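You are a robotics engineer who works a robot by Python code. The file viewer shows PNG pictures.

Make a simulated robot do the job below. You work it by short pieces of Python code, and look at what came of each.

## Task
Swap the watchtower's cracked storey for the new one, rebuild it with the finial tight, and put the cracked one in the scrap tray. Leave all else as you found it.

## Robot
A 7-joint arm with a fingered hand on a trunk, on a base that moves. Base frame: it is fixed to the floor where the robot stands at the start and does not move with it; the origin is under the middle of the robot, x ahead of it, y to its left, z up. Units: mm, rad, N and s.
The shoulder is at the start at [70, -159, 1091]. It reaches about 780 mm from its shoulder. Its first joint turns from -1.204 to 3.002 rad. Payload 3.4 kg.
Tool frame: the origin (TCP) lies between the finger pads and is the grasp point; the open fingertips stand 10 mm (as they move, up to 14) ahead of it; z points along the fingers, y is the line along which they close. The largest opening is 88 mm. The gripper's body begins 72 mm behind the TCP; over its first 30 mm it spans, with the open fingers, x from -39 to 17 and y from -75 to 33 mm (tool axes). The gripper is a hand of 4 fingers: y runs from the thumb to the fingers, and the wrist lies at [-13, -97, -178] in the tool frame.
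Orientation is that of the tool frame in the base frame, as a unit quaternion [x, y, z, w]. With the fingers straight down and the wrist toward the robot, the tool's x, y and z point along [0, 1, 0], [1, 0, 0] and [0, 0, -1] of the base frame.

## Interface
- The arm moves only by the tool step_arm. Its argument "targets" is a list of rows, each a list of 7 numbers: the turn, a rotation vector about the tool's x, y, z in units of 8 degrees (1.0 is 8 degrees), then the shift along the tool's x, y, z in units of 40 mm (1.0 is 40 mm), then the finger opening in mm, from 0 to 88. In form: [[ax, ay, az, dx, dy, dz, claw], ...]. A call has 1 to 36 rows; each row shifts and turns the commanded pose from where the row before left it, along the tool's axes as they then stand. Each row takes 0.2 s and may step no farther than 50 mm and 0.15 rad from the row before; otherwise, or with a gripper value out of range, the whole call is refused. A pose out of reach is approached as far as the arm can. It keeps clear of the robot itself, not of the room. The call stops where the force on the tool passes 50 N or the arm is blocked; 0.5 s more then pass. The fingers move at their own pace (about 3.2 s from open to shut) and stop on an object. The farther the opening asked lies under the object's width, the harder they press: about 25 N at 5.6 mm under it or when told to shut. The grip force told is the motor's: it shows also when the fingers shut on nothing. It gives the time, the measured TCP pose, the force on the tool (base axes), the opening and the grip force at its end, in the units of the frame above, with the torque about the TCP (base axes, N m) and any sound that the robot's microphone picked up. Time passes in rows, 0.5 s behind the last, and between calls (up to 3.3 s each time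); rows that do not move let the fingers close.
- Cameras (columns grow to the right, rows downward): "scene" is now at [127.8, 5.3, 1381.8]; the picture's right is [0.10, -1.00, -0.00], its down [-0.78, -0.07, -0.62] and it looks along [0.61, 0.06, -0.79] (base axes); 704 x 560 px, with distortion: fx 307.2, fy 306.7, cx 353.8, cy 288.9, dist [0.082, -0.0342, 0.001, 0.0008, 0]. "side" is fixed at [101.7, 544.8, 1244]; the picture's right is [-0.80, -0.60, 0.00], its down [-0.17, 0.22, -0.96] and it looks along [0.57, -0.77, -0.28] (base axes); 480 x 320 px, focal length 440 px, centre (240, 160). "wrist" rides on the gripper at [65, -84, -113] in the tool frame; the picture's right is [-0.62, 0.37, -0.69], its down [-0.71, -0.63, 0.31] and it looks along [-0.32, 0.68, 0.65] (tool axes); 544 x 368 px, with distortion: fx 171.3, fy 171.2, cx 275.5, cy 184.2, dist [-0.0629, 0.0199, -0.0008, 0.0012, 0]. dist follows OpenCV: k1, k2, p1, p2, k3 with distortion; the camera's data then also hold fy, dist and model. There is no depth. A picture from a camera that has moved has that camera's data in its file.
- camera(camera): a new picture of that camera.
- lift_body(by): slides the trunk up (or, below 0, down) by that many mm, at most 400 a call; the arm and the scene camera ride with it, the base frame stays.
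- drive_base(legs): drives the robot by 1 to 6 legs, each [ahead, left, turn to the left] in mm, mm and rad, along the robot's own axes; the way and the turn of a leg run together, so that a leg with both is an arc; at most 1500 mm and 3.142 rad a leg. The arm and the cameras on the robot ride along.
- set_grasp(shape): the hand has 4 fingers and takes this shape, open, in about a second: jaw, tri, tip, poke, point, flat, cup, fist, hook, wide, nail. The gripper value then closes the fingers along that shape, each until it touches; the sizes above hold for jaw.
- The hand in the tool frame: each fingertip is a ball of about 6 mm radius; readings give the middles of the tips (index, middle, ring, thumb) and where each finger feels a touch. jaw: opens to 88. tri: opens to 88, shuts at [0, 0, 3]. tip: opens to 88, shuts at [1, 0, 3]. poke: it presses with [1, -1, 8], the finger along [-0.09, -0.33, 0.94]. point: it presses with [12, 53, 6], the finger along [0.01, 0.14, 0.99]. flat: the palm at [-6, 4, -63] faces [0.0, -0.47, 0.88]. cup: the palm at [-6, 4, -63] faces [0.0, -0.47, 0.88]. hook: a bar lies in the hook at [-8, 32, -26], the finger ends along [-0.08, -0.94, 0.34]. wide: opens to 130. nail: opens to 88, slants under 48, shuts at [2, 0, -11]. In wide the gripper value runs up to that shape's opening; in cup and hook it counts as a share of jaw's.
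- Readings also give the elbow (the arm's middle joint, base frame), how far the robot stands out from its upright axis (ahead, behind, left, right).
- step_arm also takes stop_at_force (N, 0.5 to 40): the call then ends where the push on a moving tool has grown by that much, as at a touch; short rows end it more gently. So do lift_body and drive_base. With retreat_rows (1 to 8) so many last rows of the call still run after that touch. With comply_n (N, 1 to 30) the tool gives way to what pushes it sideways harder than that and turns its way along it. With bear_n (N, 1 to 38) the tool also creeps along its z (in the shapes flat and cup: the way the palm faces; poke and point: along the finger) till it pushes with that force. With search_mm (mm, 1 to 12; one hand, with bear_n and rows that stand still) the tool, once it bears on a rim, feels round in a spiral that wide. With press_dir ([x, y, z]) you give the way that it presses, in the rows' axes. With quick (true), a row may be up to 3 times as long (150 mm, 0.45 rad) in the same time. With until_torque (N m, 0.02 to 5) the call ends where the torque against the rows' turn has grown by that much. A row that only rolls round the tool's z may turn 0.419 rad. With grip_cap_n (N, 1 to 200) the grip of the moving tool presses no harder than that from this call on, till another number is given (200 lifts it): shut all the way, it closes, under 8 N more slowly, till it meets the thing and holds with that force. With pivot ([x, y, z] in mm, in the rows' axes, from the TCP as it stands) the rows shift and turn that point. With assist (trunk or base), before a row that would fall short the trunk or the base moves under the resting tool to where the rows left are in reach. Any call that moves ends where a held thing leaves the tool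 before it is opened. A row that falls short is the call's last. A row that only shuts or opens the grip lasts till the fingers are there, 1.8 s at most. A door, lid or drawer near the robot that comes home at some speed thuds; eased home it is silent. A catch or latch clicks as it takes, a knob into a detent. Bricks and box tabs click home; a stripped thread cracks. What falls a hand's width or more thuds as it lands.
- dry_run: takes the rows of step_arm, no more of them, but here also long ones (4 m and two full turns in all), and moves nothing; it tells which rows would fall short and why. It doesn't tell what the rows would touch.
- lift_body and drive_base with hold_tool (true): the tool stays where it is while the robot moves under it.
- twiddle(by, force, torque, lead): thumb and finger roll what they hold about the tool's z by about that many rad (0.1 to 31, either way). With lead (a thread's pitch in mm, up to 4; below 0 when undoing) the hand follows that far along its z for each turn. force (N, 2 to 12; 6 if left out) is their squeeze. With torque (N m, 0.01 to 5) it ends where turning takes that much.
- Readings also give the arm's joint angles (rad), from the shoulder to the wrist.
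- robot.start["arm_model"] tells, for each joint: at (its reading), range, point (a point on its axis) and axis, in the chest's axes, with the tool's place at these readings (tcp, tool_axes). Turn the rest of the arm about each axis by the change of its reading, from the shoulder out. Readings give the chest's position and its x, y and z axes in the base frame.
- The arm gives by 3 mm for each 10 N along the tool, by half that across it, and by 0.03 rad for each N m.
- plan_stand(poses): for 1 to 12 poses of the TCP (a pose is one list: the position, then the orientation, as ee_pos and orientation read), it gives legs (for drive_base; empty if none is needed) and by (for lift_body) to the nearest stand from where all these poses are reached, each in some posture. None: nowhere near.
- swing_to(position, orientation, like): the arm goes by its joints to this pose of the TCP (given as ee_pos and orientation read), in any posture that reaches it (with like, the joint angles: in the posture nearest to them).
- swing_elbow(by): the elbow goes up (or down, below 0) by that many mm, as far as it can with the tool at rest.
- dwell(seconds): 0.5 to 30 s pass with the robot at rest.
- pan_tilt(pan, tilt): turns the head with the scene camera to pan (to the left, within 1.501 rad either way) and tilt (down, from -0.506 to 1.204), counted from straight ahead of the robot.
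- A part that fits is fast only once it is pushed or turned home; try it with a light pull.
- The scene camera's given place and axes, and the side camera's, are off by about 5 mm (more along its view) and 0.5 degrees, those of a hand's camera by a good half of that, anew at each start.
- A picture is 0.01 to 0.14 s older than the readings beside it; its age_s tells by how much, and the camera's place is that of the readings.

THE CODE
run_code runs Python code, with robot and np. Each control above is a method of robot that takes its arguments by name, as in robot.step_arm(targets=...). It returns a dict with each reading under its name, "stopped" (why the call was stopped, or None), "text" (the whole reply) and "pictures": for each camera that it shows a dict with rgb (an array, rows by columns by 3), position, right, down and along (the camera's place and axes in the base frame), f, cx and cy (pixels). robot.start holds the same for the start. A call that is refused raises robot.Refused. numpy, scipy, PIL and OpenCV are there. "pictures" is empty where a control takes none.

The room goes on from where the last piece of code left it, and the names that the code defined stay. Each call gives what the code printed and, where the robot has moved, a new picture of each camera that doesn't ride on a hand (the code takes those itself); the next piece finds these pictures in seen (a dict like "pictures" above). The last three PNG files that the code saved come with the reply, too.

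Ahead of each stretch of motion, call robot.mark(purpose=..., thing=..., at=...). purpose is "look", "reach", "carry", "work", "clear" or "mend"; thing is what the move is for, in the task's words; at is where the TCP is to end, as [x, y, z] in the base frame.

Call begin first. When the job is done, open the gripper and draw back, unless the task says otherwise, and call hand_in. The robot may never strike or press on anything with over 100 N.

Request:
begin()

```text
The code runs in /workdir/runs/start0.
time: 0.0
ee_pos: [510.1, -462.1, 1022.3]
orientation: [0.707, 0.707, -0.001, 0.0]
force: [0.3, 0.0, 0.0]
ft_torque: [0.0, 0.01, 0.01]
opening: 87.7
grip_force: 0.1
shape: jaw
fingertips: [[4.7, 48.4, 1.8], [-10.0, 50.2, 3.0], [-22.8, 49.9, -0.2], [-0.8, -50.6, 1.2]]
joint angles: [2.557, 0.309, -0.763, 1.379, 0.902, -0.826, -1.276]
elbow: [229.8, -262.9, 1296.2]
trunk travel left (down, up): [-714.0, 126.0]
robot x, y, heading: [2.4, -0.7, -0.003]
stands out: [573.0, 225.0, 230.0, 524.0]
chest position: [0.5, -0.6, 1090.6]
chest axes: [[1.0, 0.0, -0.0006], [0.0, 1.0, 0.0016], [0.0006, -0.0016, 1.0]]
head pan, tilt: [0.096, 0.906]
at 0 s; pictures: scene, side
```

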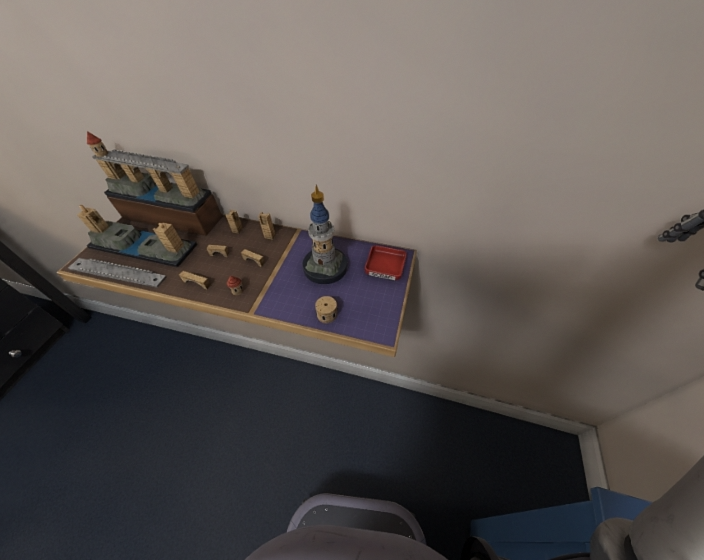

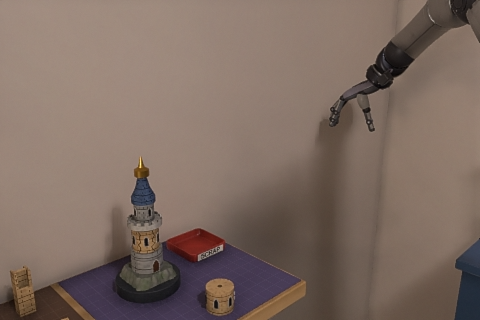

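```python
import numpy as np, cv2
from PIL import Image
print(robot.start.keys())
for k,v in robot.start.items():
    if k not in('pictures','text'): print(k,v)
P=robot.start['pictures']
for c in P:
    print(c,{k:v for k,v in P[c].items() if k!='rgb'})
def crop(p,box,s,name):
    im=Image.fromarray(p['rgb'] if isinstance(p,dict) else p).crop(box)
    im=im.resize((int(im.width*s),int(im.height*s)),Image.BICUBIC); im.save(name)
crop(P['scene'],(270,170,430,350),6,'a.png')
crop(P['side'],(90,140,270,320),6,'b.png')
```

```text
dict_keys(['stopped', 'text', 'time', 'ee_pos', 'orientation', 'force', 'ft_torque', 'opening', 'grip_force', 'shape', 'fingertips', 'joint angles', 'elbow', 'trunk travel left (down, up)', 'robot x, y, heading', 'stands out', 'chest position', 'chest axes', 'head pan, tilt', 'pictures', 'arm_model'])
stopped None
time 0.0
ee_pos [510.1, -462.1, 1022.3]
orientation [0.707, 0.707, -0.001, 0.0]
force [0.3, 0.0, 0.0]
ft_torque [0.0, 0.01, 0.01]
opening 87.7
grip_force 0.1
shape jaw
fingertips [[4.7, 48.4, 1.8], [-10.0, 50.2, 3.0], [-22.8, 49.9, -0.2], [-0.8, -50.6, 1.2]]
joint angles [2.557, 0.309, -0.763, 1.379, 0.902, -0.826, -1.276]
elbow [229.8, -262.9, 1296.2]
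trunk travel left (down, up) [-714.0, 126.0]
robot x, y, heading [2.4, -0.7, -0.003]
stands out [573.0, 225.0, 230.0, 524.0]
chest position [0.5, -0.6, 1090.6]
chest axes [[1.0, 0.0, -0.0006], [0.0, 1.0, 0.0016], [0.0006, -0.0016, 1.0]]
head pan, tilt [0.096, 0.906]
arm_model {'at': [2.55708, 0.30823, -0.76253, 1.37933, 0.90216, -0.82624, -1.27496], 'range': [[-1.15192, 2.96706], [-0.40143, 2.56563], [-2.56563, 2.56563], [0.03491, 2.51327], [-2.86234, 2.86234], [-2.00713, 2.00713], [-3.00197, 3.00197]], 'point': [[69.4, -90.4, 0.5], [69.4, -157.1, 0.6], [113.5, -182.4, 67.3], [230.3, -260.4, 206.7], [296.5, -331.2, 193.7], [411.5, -471.3, 112.1], [444.6, -471.4, 68.2]], 'axis': [[0.0, -1.0, 0.0016], [0.8343, -0.0009, -0.5513], [0.5253, -0.3022, 0.7954], [0.6973, 0.6887, -0.1989], [0.5788, -0.7046, -0.4106], [-0.7641, -0.2926, -0.575], [0.6018, -0.002, -0.7986]], 'slides': [False, False, False, False, False, False, False], 'tcp': [508.4, -459.1, -65.8], 'tool_axes': [[0.0004, 1.0, -0.0023], [1.0, -0.0004, 0.0], [0.0, -0.0023, -1.0]]}
scene {'position': array([ 127.8,    5.3, 1381.8]), 'right': array([ 0.0965, -0.9953, -0.0016]), 'down': array([-0.784 , -0.075 , -0.6161]), 'along': array([ 0.6132,  0.0607, -0.7876]), 'f': 307.2, 'cx': 353.8, 'cy': 288.9, 'fy': 306.7, 'dist': array([ 0.082 , -0.0342,  0.001 ,  0.0008,  0.    ]), 'model': 'radial', 'age_s': 0.05}
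wrist {'position': array([ 424.4, -396. , 1136.1]), 'right': array([ 0.3683, -0.6209,  0.6919]), 'down': array([-0.6307, -0.7137, -0.3046]), 'along': array([ 0.683 , -0.3242, -0.6545]), 'f': 171.3, 'cx': 275.5, 'cy': 184.2, 'fy': 171.2, 'dist': array([-0.0629,  0.0199, -0.0008,  0.0012,  0.    ]), 'model': 'radial', 'age_s': 0.037}
side {'position': array([ 101.7,  544.8, 1244. ]), 'right': array([-0.8035, -0.5953,  0.    ]), 'down': array([-0.1662,  0.2243, -0.9602]), 'along': array([ 0.5717, -0.7715, -0.2792]), 'f': 439.6, 'cx': 240.0, 'cy': 160.0, 'age_s': 0.049}
at 0 s; pictures: a.png, b.png
```

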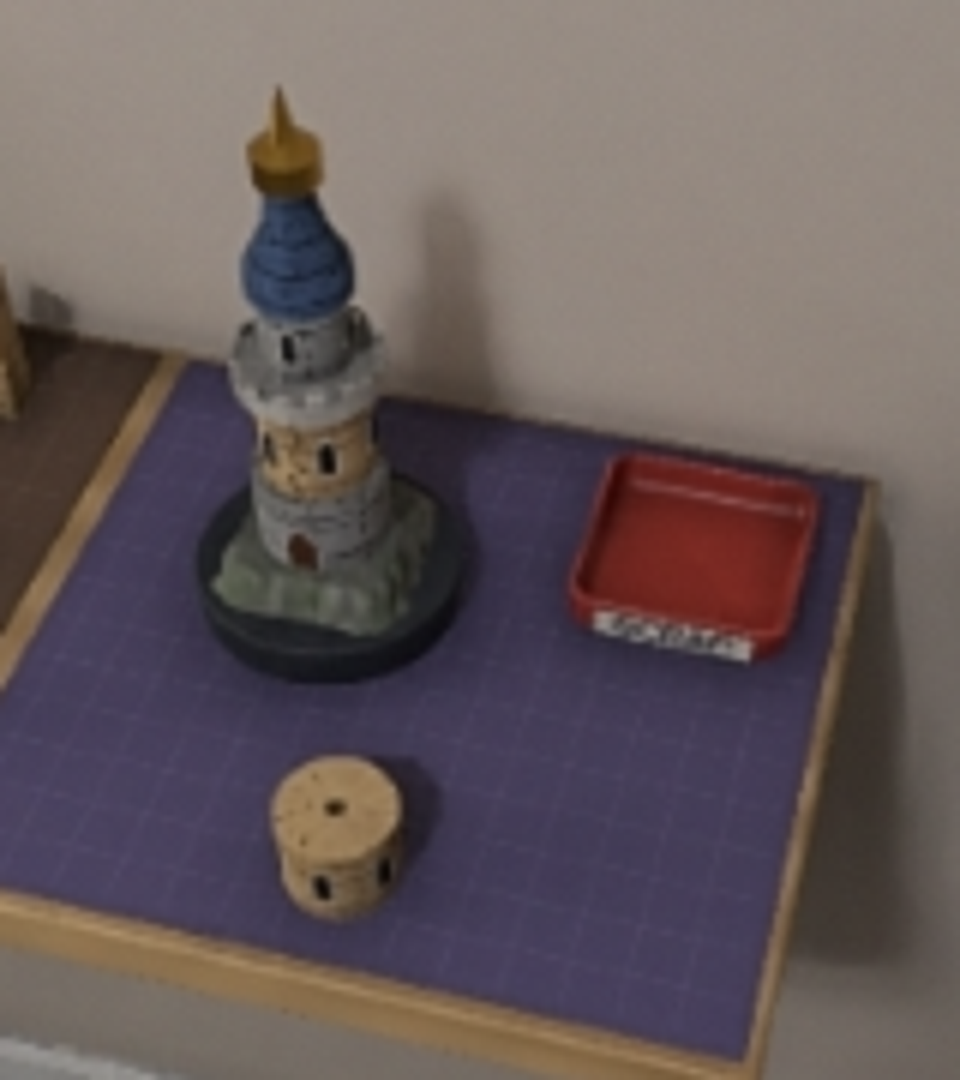

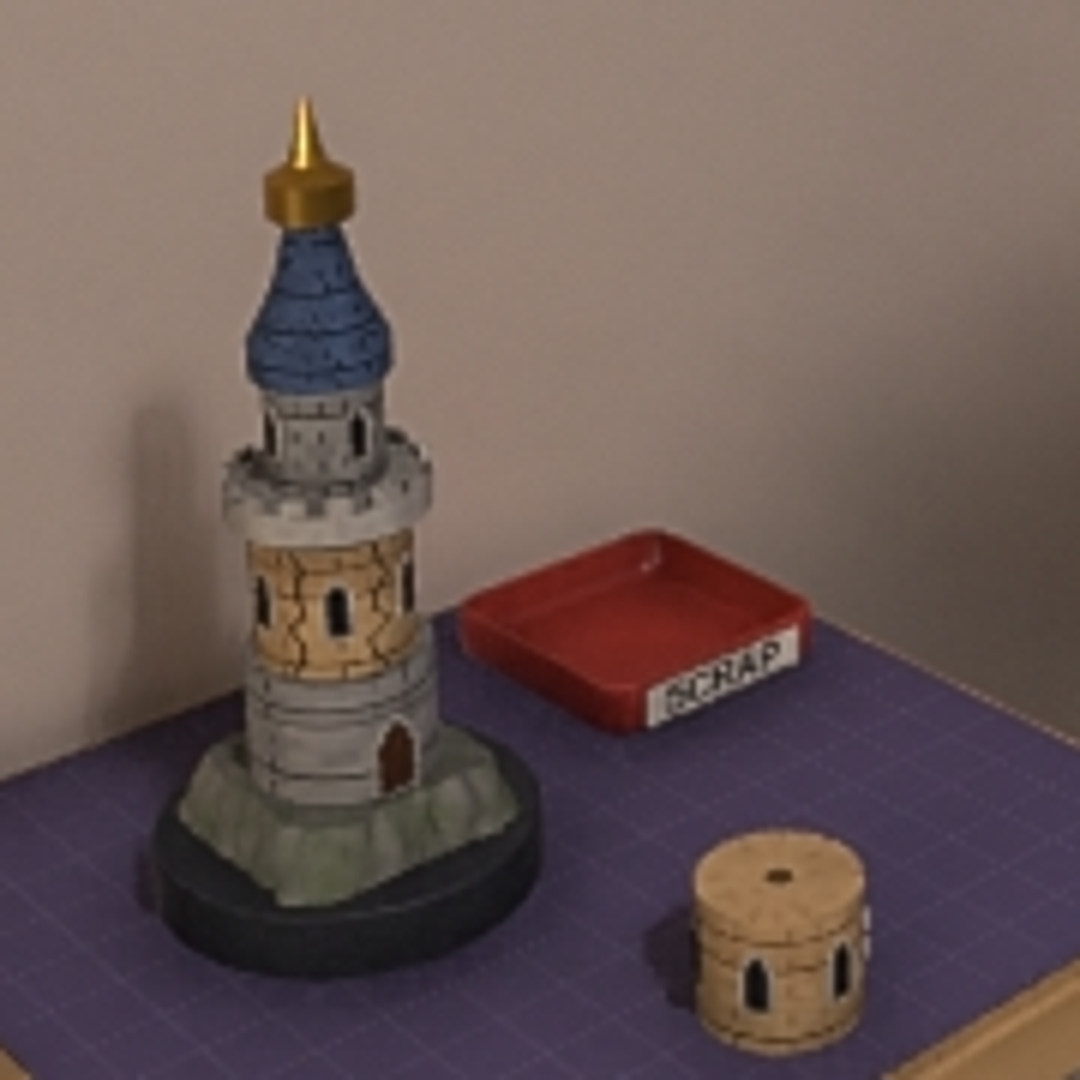

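```python
from scipy.spatial.transform import Rotation as Rot
def avg(cam,n=8):
    ims=[];p=None
    for i in range(n):
        p=robot.camera(camera=cam)['pictures'][cam]; ims.append(p['rgb'].astype(float))
    p=dict(p); p['rgb']=np.clip(np.mean(ims,0),0,255).astype(np.uint8); return p
def Kd(p):
    K=np.array([[p['f'],0,p['cx']],[0,p.get('fy',p['f']),p['cy']],[0,0,1.]])
    return K,np.array(p.get('dist',np.zeros(5)),float)
def Rm(p):
    M=np.array([p['right'],p['down'],p['along']],float)
    u,s,vt=np.linalg.svd(M); return u@vt
def ray(p,uv):
    K,d=Kd(p)
    xy=cv2.undistortPointsIter(np.array([[uv]],float),K,d,None,None,(3,100,1e-9))[0,0]
    v=Rm(p).T@np.array([xy[0],xy[1],1.]); return np.array(p['position'],float),v/np.linalg.norm(v)
def proj(p,X):
    K,d=Kd(p); X=np.atleast_2d(np.array(X,float))
    Xc=(X-np.array(p['position']))@Rm(p).T
    return cv2.projectPoints(Xc,np.zeros(3),np.zeros(3),K,d)[0][:,0]
def tri(*obs):
    A=np.zeros((3,3));b=np.zeros(3);rs=[]
    for p,uv in obs:
        o,v=ray(p,uv);M=np.eye(3)-np.outer(v,v);A+=M;b+=M@o;rs.append((o,M))
    X=np.linalg.solve(A,b); return X,[round(float(np.linalg.norm(M@(X-o))),2) for o,M in rs]
def onz(p,uv,z):
    o,v=ray(p,uv);return o+v*(z-o[2])/v[2]
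def crop(p,box,s,name,gain=1.0,grid=10):
    a=p['rgb'] if isinstance(p,dict) else p
    a=np.clip(a.astype(float)*gain,0,255).astype(np.uint8)
    im=Image.fromarray(a).crop(box)
    im=np.array(im.resize((int(im.width*s),int(im.height*s)),Image.LANCZOS))
    if grid:
        for x in range((box[0]//grid+1)*grid,box[2],grid):
            X=int((x-box[0]+.5)*s);cv2.line(im,(X,0),(X,8),(255,255,0),1);cv2.putText(im,str(x),(X-12,20),0,.4,(255,255,0),1)
        for y in range((box[1]//grid+1)*grid,box[3],grid):
            Y=int((y-box[1]+.5)*s);cv2.line(im,(0,Y),(8,Y),(255,255,0),1);cv2.putText(im,str(y),(10,Y+4),0,.4,(255,255,0),1)
    Image.fromarray(im).save(name)
S0=avg('scene');D0=avg('side')
print({k:v for k,v in S0.items() if k!='rgb'})
crop(S0,(290,175,360,295),10,'a.png',1.4)
crop(D0,(105,150,190,305),8,'b.png',1.4)
W0=avg('wrist',2);Image.fromarray(W0['rgb']).resize((1088,736)).save('c.png')
```

```text
{'position': array([ 127.8,    5.3, 1381.8]), 'right': array([ 0.0965, -0.9953, -0.0016]), 'down': array([-0.784 , -0.075 , -0.6161]), 'along': array([ 0.6132,  0.0607, -0.7876]), 'f': 307.2, 'cx': 353.8, 'cy': 288.9, 'fy': 306.7, 'dist': array([ 0.082 , -0.0342,  0.001 ,  0.0008,  0.    ]), 'model': 'radial', 'age_s': 0.05}
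at 0 s; pictures: a.png, b.png, c.png
```

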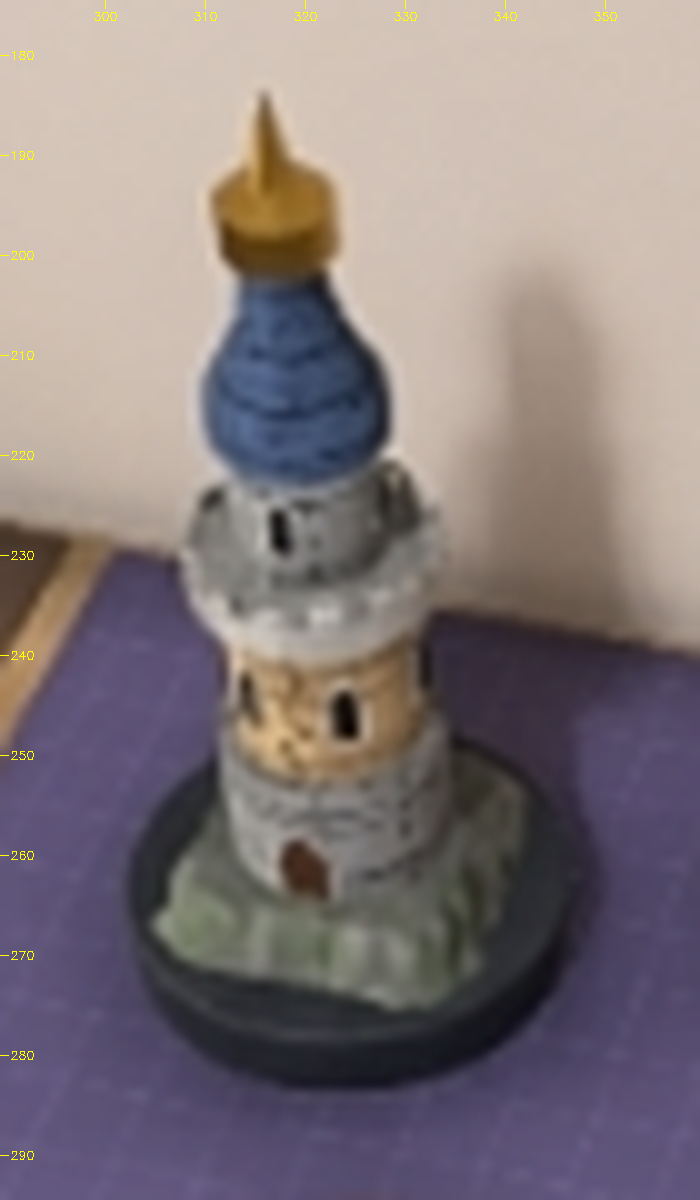

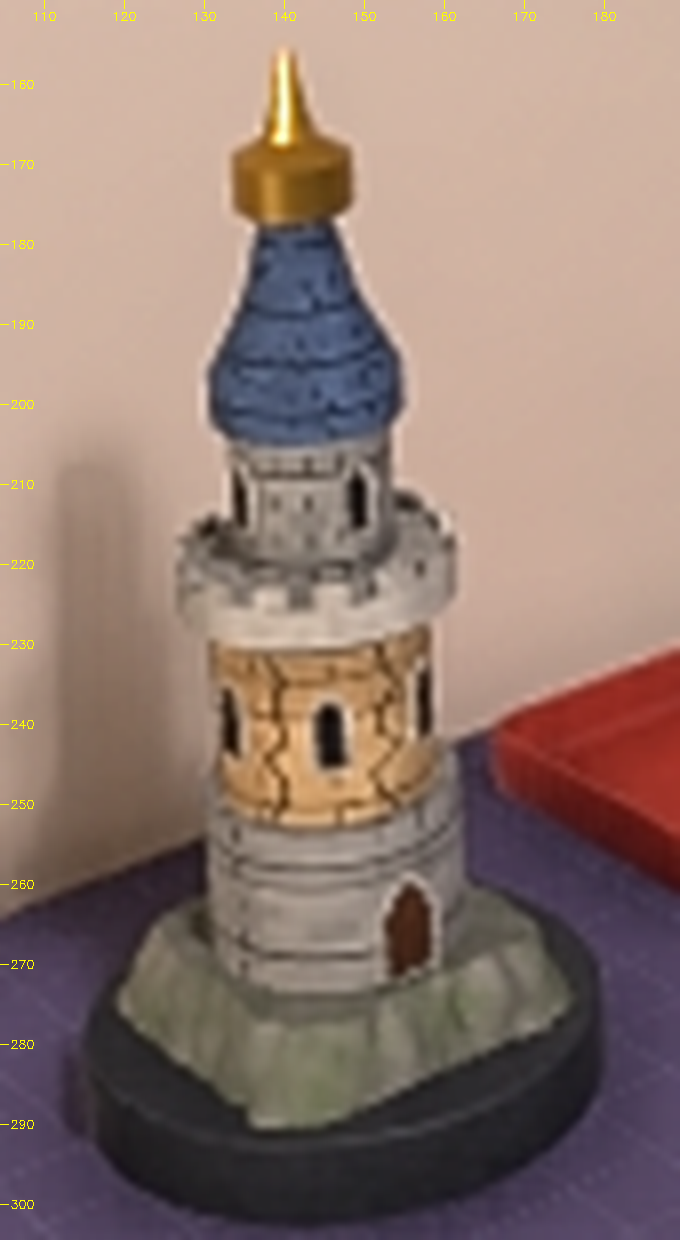

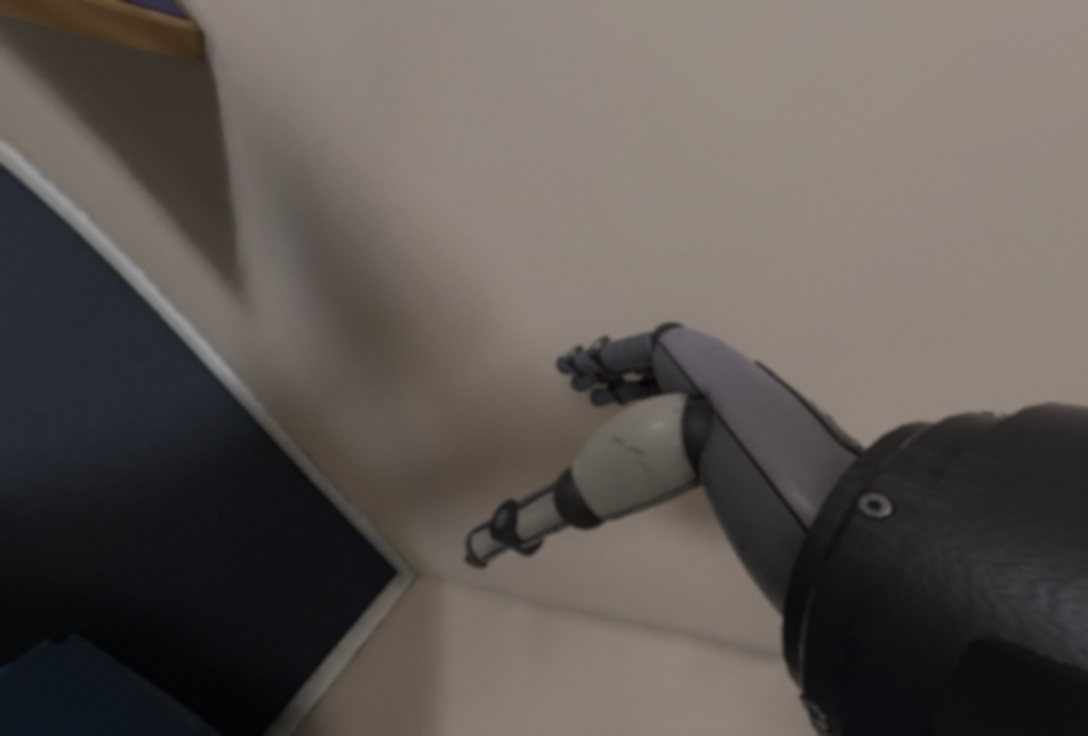

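```python
crop(S0,(300,235,425,360),8,'a.png',1.4)
crop(D0,(160,220,315,320),7,'b.png',1.4)
print(tri((S0,(316,183.3)),(D0,(139.9,155.3))))
```

```text
(array([ 605.48335191,  119.52535761, 1064.72632507]), [0.16, 0.16])
at 0 s; pictures: a.png, b.png
```

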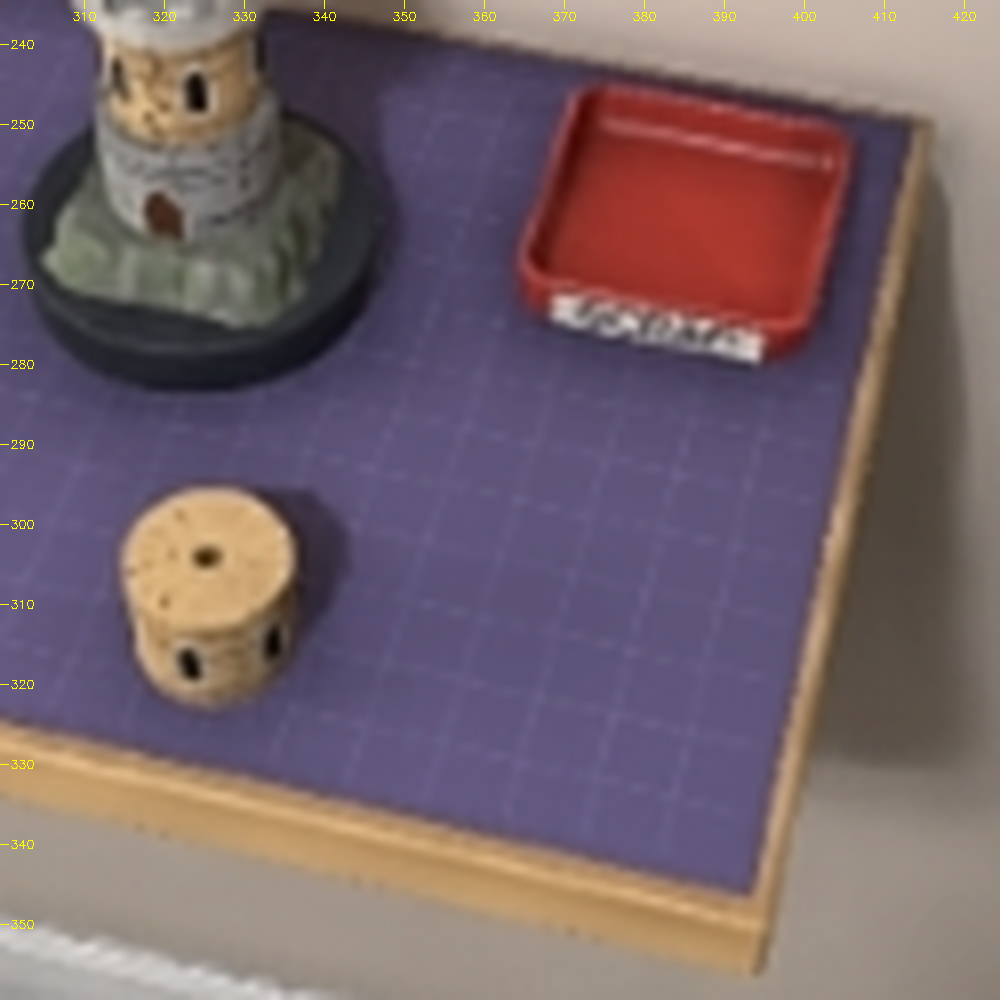

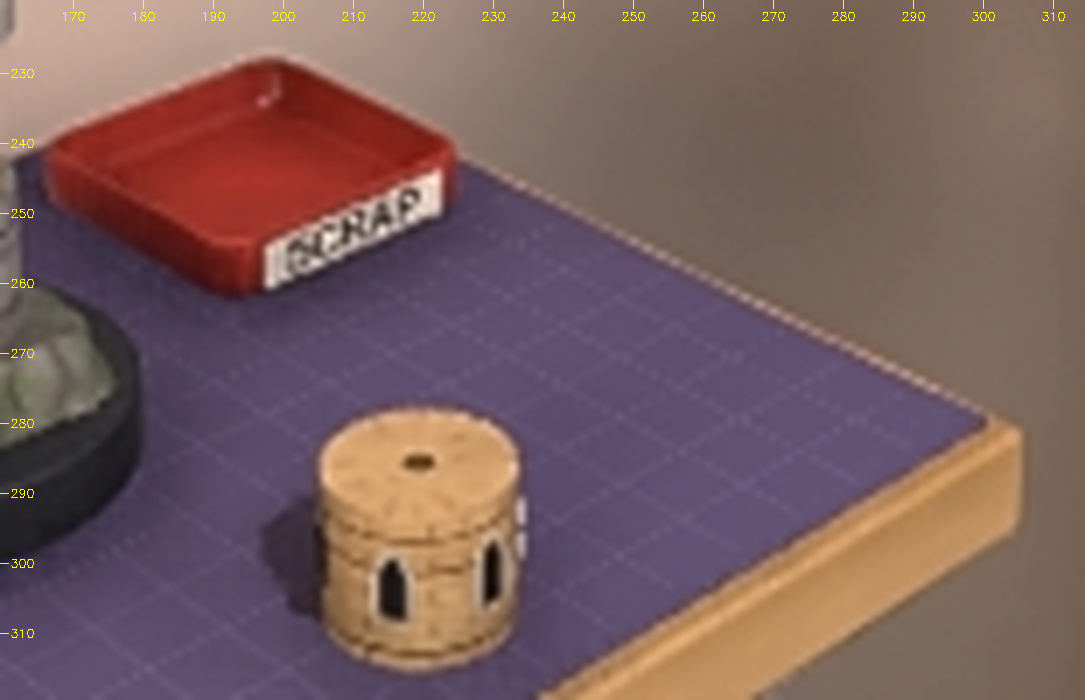

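```python
np.set_printoptions(precision=1,suppress=True)
def px(box,s,X,Y): return (box[0]+X/s-.5,box[1]+Y/s-.5)
a=lambda X,Y:px((300,235),8,X,Y); b=lambda X,Y:px((160,220),7,X,Y)
print('hole',tri((S0,a(207,557)),(D0,b(419,462))))
print('matcorner',tri((S0,a(752,897)),(D0,b(990,421))))
print('label bl',tri((S0,a(550,323)),(D0,b(265,290))))
print('label br',tri((S0,a(761,363)),(D0,b(442,212))))
print('label tl',tri((S0,a(551,293)),(D0,b(265,243))))
print('label tr',tri((S0,a(765,332)),(D0,b(443,170))))
```

```text
hole (array([473.6,  96.5, 879.4]), [1.19, 1.19])
matcorner (array([411.2, -43.3, 843.7]), [1.68, 1.68])
label bl (array([588.6,  17.5, 846.2]), [0.06, 0.06])
label br (array([578.6, -42.8, 846.5]), [0.44, 0.44])
label tl (array([587.9,  17.7, 860. ]), [0.04, 0.04])
label tr (array([578.4, -42.7, 859.6]), [0.89, 0.89])
at 0 s; pictures: none, as the robot has not moved
```

```python
def rectify(p,c,zr,w=60,s=5,gain=1.4):
    o=np.array(p['position']);d=np.array([c[0]-o[0],c[1]-o[1],0]);d/=np.linalg.norm(d)
    r=np.array([d[1],-d[0],0])
    us=np.arange(-w,w,1/s);zs=np.arange(zr[1],zr[0],-1/s)
    U,Z=np.meshgrid(us,zs)
    X=np.stack([c[0]+U*r[0],c[1]+U*r[1],Z],-1).reshape(-1,3)
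    uv=proj(p,X).reshape(U.shape+(2,)).astype(np.float32)
    im=cv2.remap(p['rgb'],uv[...,0],uv[...,1],cv2.INTER_CUBIC)
    im=np.clip(im*gain,0,255).astype(np.uint8)
    for z in range(int(zr[0])//10*10+10,int(zr[1]),10):
        Y=int((zr[1]-z)*s);cv2.line(im,(0,Y),(12,Y),(255,255,0),1);cv2.putText(im,str(z),(14,Y+4),0,.4,(255,255,0),1)
    for u in range(-w//10*10+10,w,10):
        Xp=int((u+w)*s);cv2.line(im,(Xp,0),(Xp,10),(255,255,0),1);cv2.putText(im,str(u),(Xp-10,22),0,.35,(255,255,0),1)
    im[::6,int(w*s)]=(0,255,255)
    return im
T=np.array([605.5,119.5])
Image.fromarray(np.hstack([rectify(D0,T,(820,1075),65,4),rectify(S0,T,(820,1075),65,4)])).save('a.png')
def topview(p,z,xr,yr,s=2.5,gain=1.4):
    xs=np.arange(xr[1],xr[0],-1/s);ys=np.arange(yr[1],yr[0],-1/s)
    Y,X=np.meshgrid(ys,xs)
    uv=proj(p,np.stack([X,Y,np.full_like(X,z)],-1).reshape(-1,3)).reshape(X.shape+(2,)).astype(np.float32)
    im=cv2.remap(p['rgb'],uv[...,0],uv[...,1],cv2.INTER_CUBIC);im=np.clip(im*gain,0,255).astype(np.uint8)
    st=20 if s<5 else 10
    for x in range(int(xr[0])//st*st+st,int(xr[1]),st):
        R=int((xr[1]-x)*s);cv2.line(im,(0,R),(10,R),(255,255,0),1);cv2.putText(im,str(x),(12,R+4),0,.4,(255,255,0),1)
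    for y in range(int(yr[0])//st*st+st,int(yr[1]),st):
        C=int((yr[1]-y)*s);cv2.line(im,(C,0),(C,10),(255,255,0),1);cv2.putText(im,str(y),(C-12,22),0,.4,(255,255,0),1)
    return im
Image.fromarray(topview(S0,844,(380,760),(-100,320))).save('b.png')
```

```text
at 0 s; pictures: a.png, b.png
```

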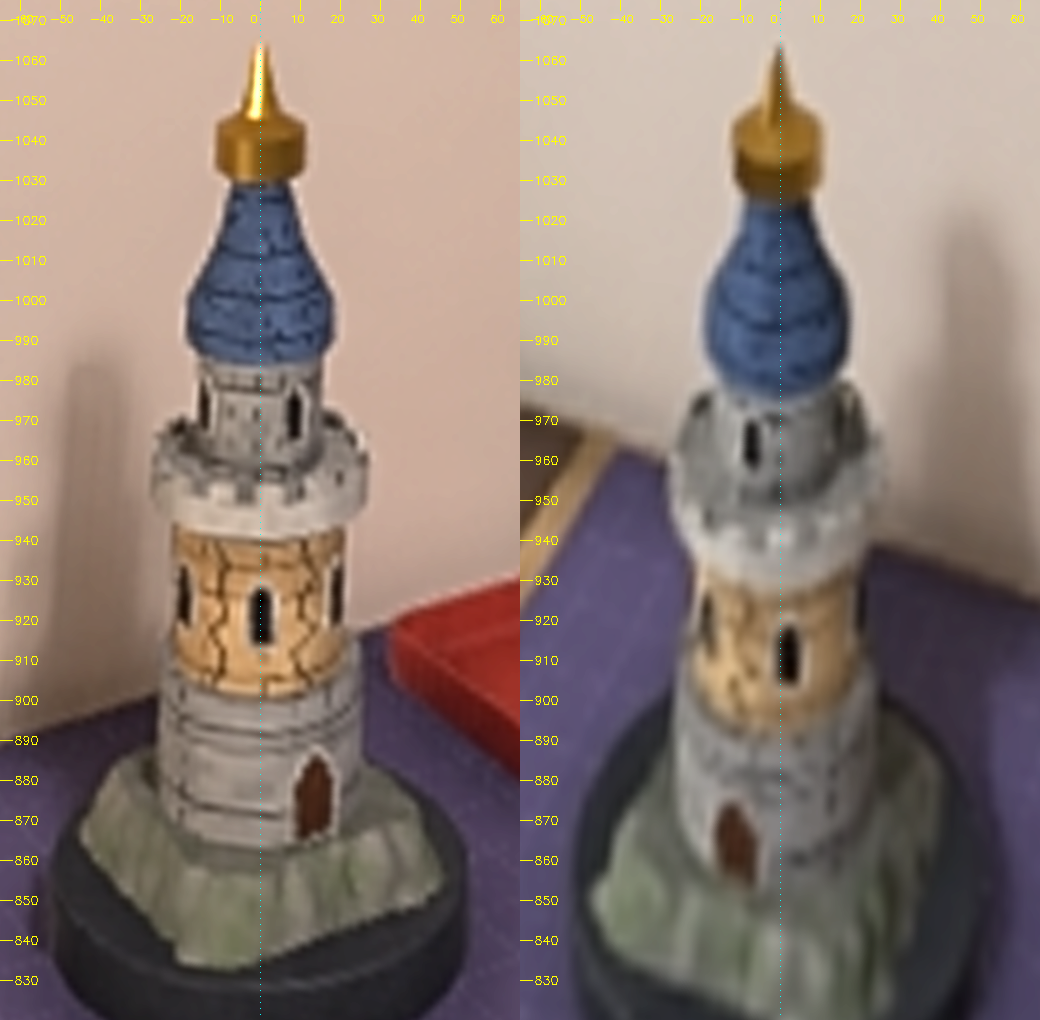

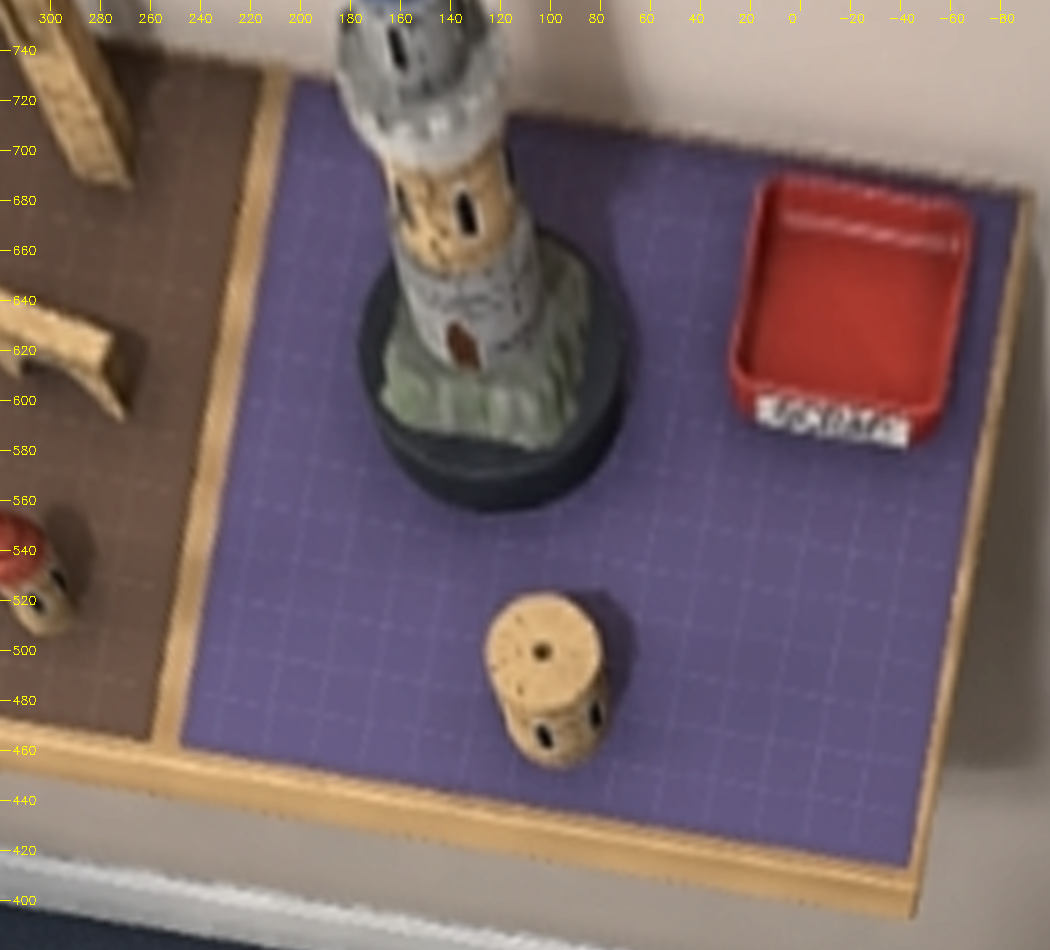

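```python
from scipy.spatial.transform import Slerp
from scipy.interpolate import PchipInterpolator
def ori(psi,th=0):
    """psi: heading (deg) of tool y; th: lean (deg) about tool y, index side up"""
    p=np.radians(psi);t=np.radians(th)
    y=np.array([np.cos(p),np.sin(p),0]);h=np.array([-np.sin(p),np.cos(p),0]);up=np.array([0,0,1.])
    z=h*np.sin(t)-up*np.cos(t);x=np.cross(y,z)
    return Rot.from_matrix(np.array([x,y,z]).T)
class St: pass
st=St(); st.p=np.array(robot.start['ee_pos']); st.R=Rot.from_quat(robot.start['orientation']); st.g=88.; st.last=robot.start
def torows(poses,p=None,R=None):
    p=st.p.copy() if p is None else p; R=st.R if R is None else R; rows=[]
    for q,Q,g in poses:
        d=R.inv().apply(np.array(q)-p); w=(R.inv()*Q).as_rotvec()
        rows.append([float(v) for v in list(w/np.radians(8))+list(d/40)+[g]]); p=np.array(q,float);R=Q
    return rows
def path(wps,v=35,w=0.12,blend=25,ease=2):
    """wps: list of (pos,Rot or None,grip or None); corners rounded"""
    P=[st.p.copy()];Q=[st.R];G=[st.g]
    for q,R,g in wps:
        P.append(np.array(q,float));Q.append(Q[-1] if R is None else R);G.append(G[-1] if g is None else g)
    L=[max(np.linalg.norm(P[i+1]-P[i])/v,(Q[i].inv()*Q[i+1]).magnitude()/w,1e-3) for i in range(len(P)-1)]
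    t=np.r_[0,np.cumsum(L)];P=np.array(P)
    lin=lambda s:np.array([np.interp(s,t,P[:,k]) for k in range(3)])
    def pos(s):
        for i in range(1,len(P)-1):
            b=min(blend/v,L[i-1]/2,L[i]/2)
            if b>0 and abs(s-t[i])<b:
                u=(s-t[i]+b)/(2*b);return (1-u)**2*lin(t[i]-b)+2*u*(1-u)*P[i]+u*u*lin(t[i]+b)
        return lin(s)
    sl=Slerp(t,Rot.concatenate(Q))
    n=1
    while True:
        k=np.arange(n);sp=np.minimum(1,np.minimum(k+1,n-k)/(ease+1))
        if sp.sum()>=t[-1]:break
        n+=1
    s=np.clip(np.cumsum(sp)/sp.sum()*t[-1],0,t[-1])
    return [(pos(x),sl(x),float(np.interp(x,t,G))) for x in s]
def show(r):
    st.last=r
    for k in r:
        if k in('text','pictures','chest axes','stands out','robot x, y, heading','head pan, tilt','trunk travel left (down, up)'):continue
        print(' ',k,r[k])
def run(poses,quiet=False,**kw):
    r=robot.step_arm(targets=torows(poses),**kw)
    st.g=poses[-1][2]
    if r['stopped'] or any(k in kw for k in('bear_n','comply_n')):
        st.p=np.array(r['ee_pos']);st.R=Rot.from_quat(r['orientation'])
    else: st.p=np.array(poses[-1][0],float);st.R=poses[-1][1]
    st.last=r
    if not quiet:
        show(r);print('  cmd',st.p,'err',np.array(r['ee_pos'])-st.p,'roterr deg',np.degrees((st.R.inv()*Rot.from_quat(r['orientation'])).as_rotvec()))
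    return r
test=[((560,-100,1110),ori(15),50),((605,119,1100),ori(25),50),((605,119,1037),ori(25),50),((605,119,1080),ori(25),50),((470,10,1000),ori(25),50),((460,10,851),ori(25),50),((480,50,1080),ori(25),50),((605,119,1080),ori(25),50),((605,119,996),ori(25),50),((500,190,1070),ori(25),50),((500,190,852),ori(25),50),
((500,150,1000),ori(0,35),50),((605,119,935),ori(0,35),50),((605,119,1085),ori(0,35),50),((625,-20,1000),ori(0,35),50),((625,-20,872),ori(0,35),50),((474,96,940),ori(0,35),50),((474,96,868),ori(0,35),50)]
print(robot.dry_run(targets=torows(test))['text'])
def tips(r):
    R=Rot.from_quat(r['orientation']);return R.apply(np.array(r['fingertips']))+np.array(r['ee_pos'])
def overlay(p,box,s,name,pts=(),circ=(),gain=1.4):
    crop(p,box,s,name,gain);im=np.array(Image.open(name))
    f=lambda uv:(uv-np.array(box[:2])+.5)*s
    for X in pts:
        u=f(proj(p,X)[0]);d=(np.array(X)-p['position'])@p['along']
        cv2.circle(im,(int(u[0]),int(u[1])),int(6*p['f']/d*s),(0,255,0),1);cv2.circle(im,(int(u[0]),int(u[1])),1,(0,255,0),-1)
    for c,rad in circ:
        a=np.linspace(0,2*np.pi,48,endpoint=False);X=np.array(c)+rad*np.stack([np.cos(a),np.sin(a),0*a],1)
        for u in f(proj(p,X)): cv2.circle(im,(int(u[0]),int(u[1])),1,(0,255,255),-1)
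    Image.fromarray(im).save(name)
overlay(W0,(215,150,355,300),6,'a.png',tips(robot.start))
overlay(D0,(315,60,400,145),10,'b.png',tips(robot.start))
```

```text
every row is in reach
fingertips at the last pose, as now bent (base frame): [[522.0, 102.0, 871.0], [523.0, 91.0, 863.0], [523.0, 78.0, 857.0], [423.0, 98.0, 869.0]]
at 0 s; pictures: scene, side, a.png, b.png
```

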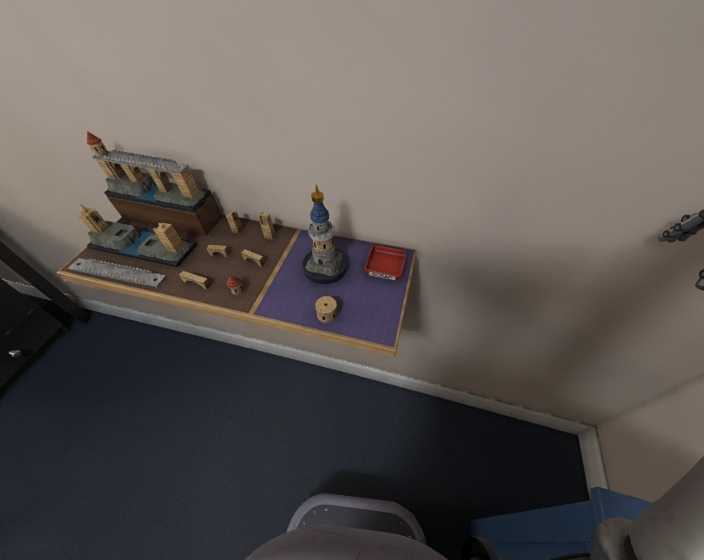

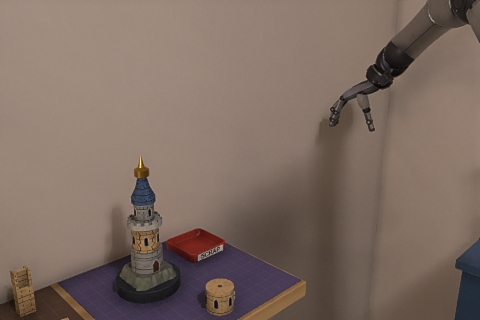

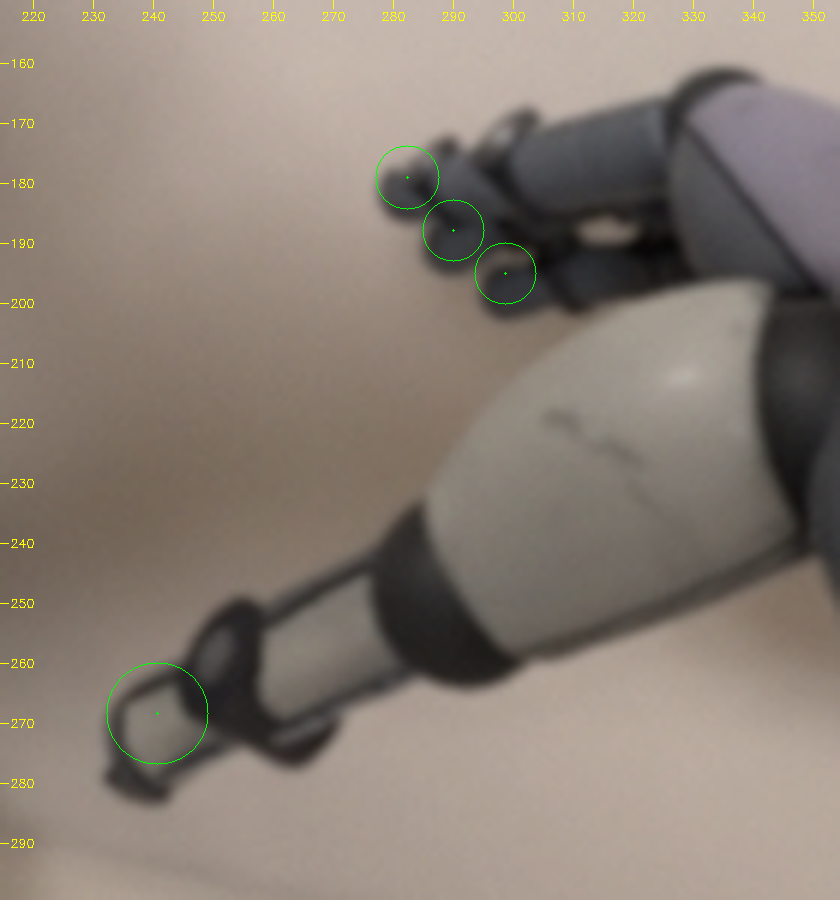

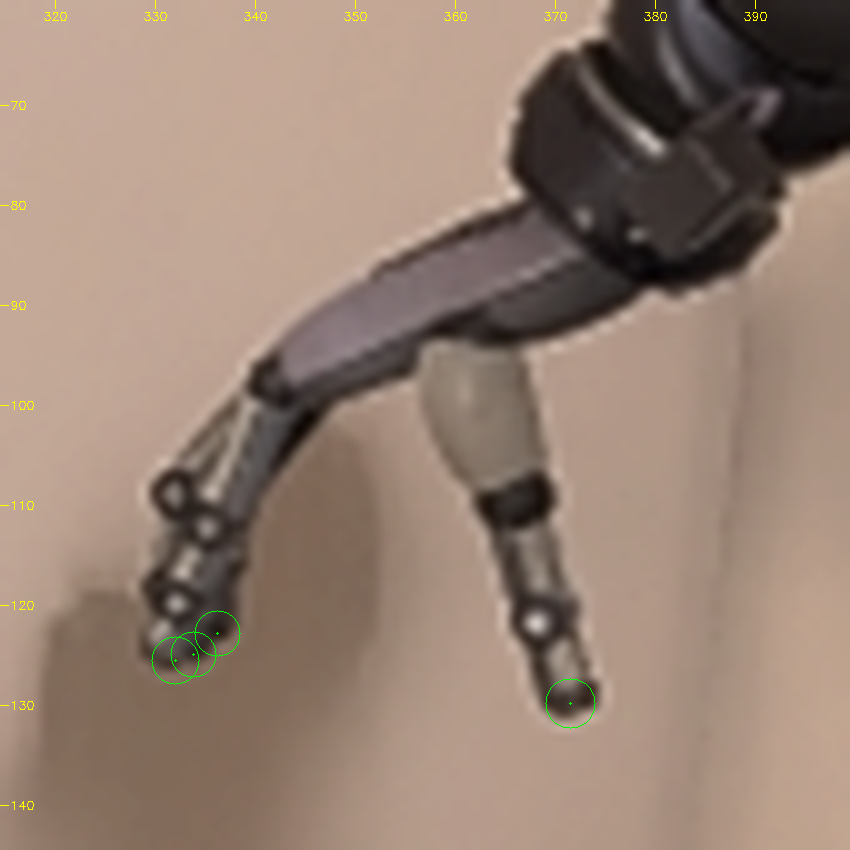

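```python
robot.mark(purpose='reach',thing='finial',at=[605.5,119.5,1037])
r=robot.set_grasp(shape='tip');print(r['text'])
r=run(path([((560,-130,1095),ori(12),62),((603,105,1100),ori(25),48),((605.5,119.5,1084),ori(25),46)],v=40))
W1=avg('wrist',4);S1=avg('scene',6);D1=avg('side',6);r1=r
C=[((605.5,119.5,1042),11),((605.5,119.5,1032),11),((605.5,119.5,1064.7),.3)]
overlay(W1,(130,100,380,330),4,'a.png',tips(r),C)
overlay(D1,(95,80,195,200),8,'b.png',tips(r),C)
overlay(S1,(280,120,380,230),8,'c.png',tips(r),C)
```

```text
time: 0.9
ee_pos: [509.9, -462.3, 1022.3]
orientation: [0.707, 0.707, -0.001, -0.001]
force: [-0.9, -0.2, 0.6]
ft_torque: [0.01, 0.02, 0.0]
opening: 88.0
grip_force: 0.1
shape: tip
fingertips: [[-0.1, 49.1, 1.7], [-8.0, -3.4, -34.9], [-20.8, -6.0, -43.5], [-0.8, -50.6, 1.2]]
joint angles: [2.557, 0.309, -0.763, 1.379, 0.901, -0.827, -1.274]
elbow: [231.1, -266.8, 1297.8]
trunk travel left (down, up): [-714.0, 126.0]
robot x, y, heading: [2.4, -0.7, -0.003]
stands out: [566.0, 225.0, 230.0, 525.0]
chest position: [0.5, -0.6, 1090.6]
chest axes: [[1.0, 0.0, -0.0005], [0.0, 1.0, 0.0016], [0.0005, -0.0016, 1.0]]
head pan, tilt: [0.096, 0.906]
  stopped None
  time 6.4
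  ee_pos [604.4, 120.0, 1087.3]
  orientation [0.539, 0.842, 0.0, 0.001]
  force [-0.4, 0.0, -0.5]
  ft_torque [0.02, 0.02, -0.02]
  opening 45.8
  grip_force 0.0
  shape tip
  fingertips [[-1.0, 28.7, 2.6], [-6.8, -3.3, -39.4], [-21.3, -6.4, -47.1], [0.6, -28.8, 2.2]]
  joint angles [2.354, -0.157, 0.674, 0.953, -0.532, -0.838, 0.274]
  elbow [281.9, -100.2, 1267.2]
  joints allow a turn about the tool's z of [0.175, -0.698]
  chest position [0.1, -0.5, 1092.5]
  cmd [ 605.5  119.5 1084. ] err [-1.1  0.5  3.3] roterr deg [-0.1 -0.1  0.3]
at 6 s; pictures: scene, side, a.png, b.png, c.png
```

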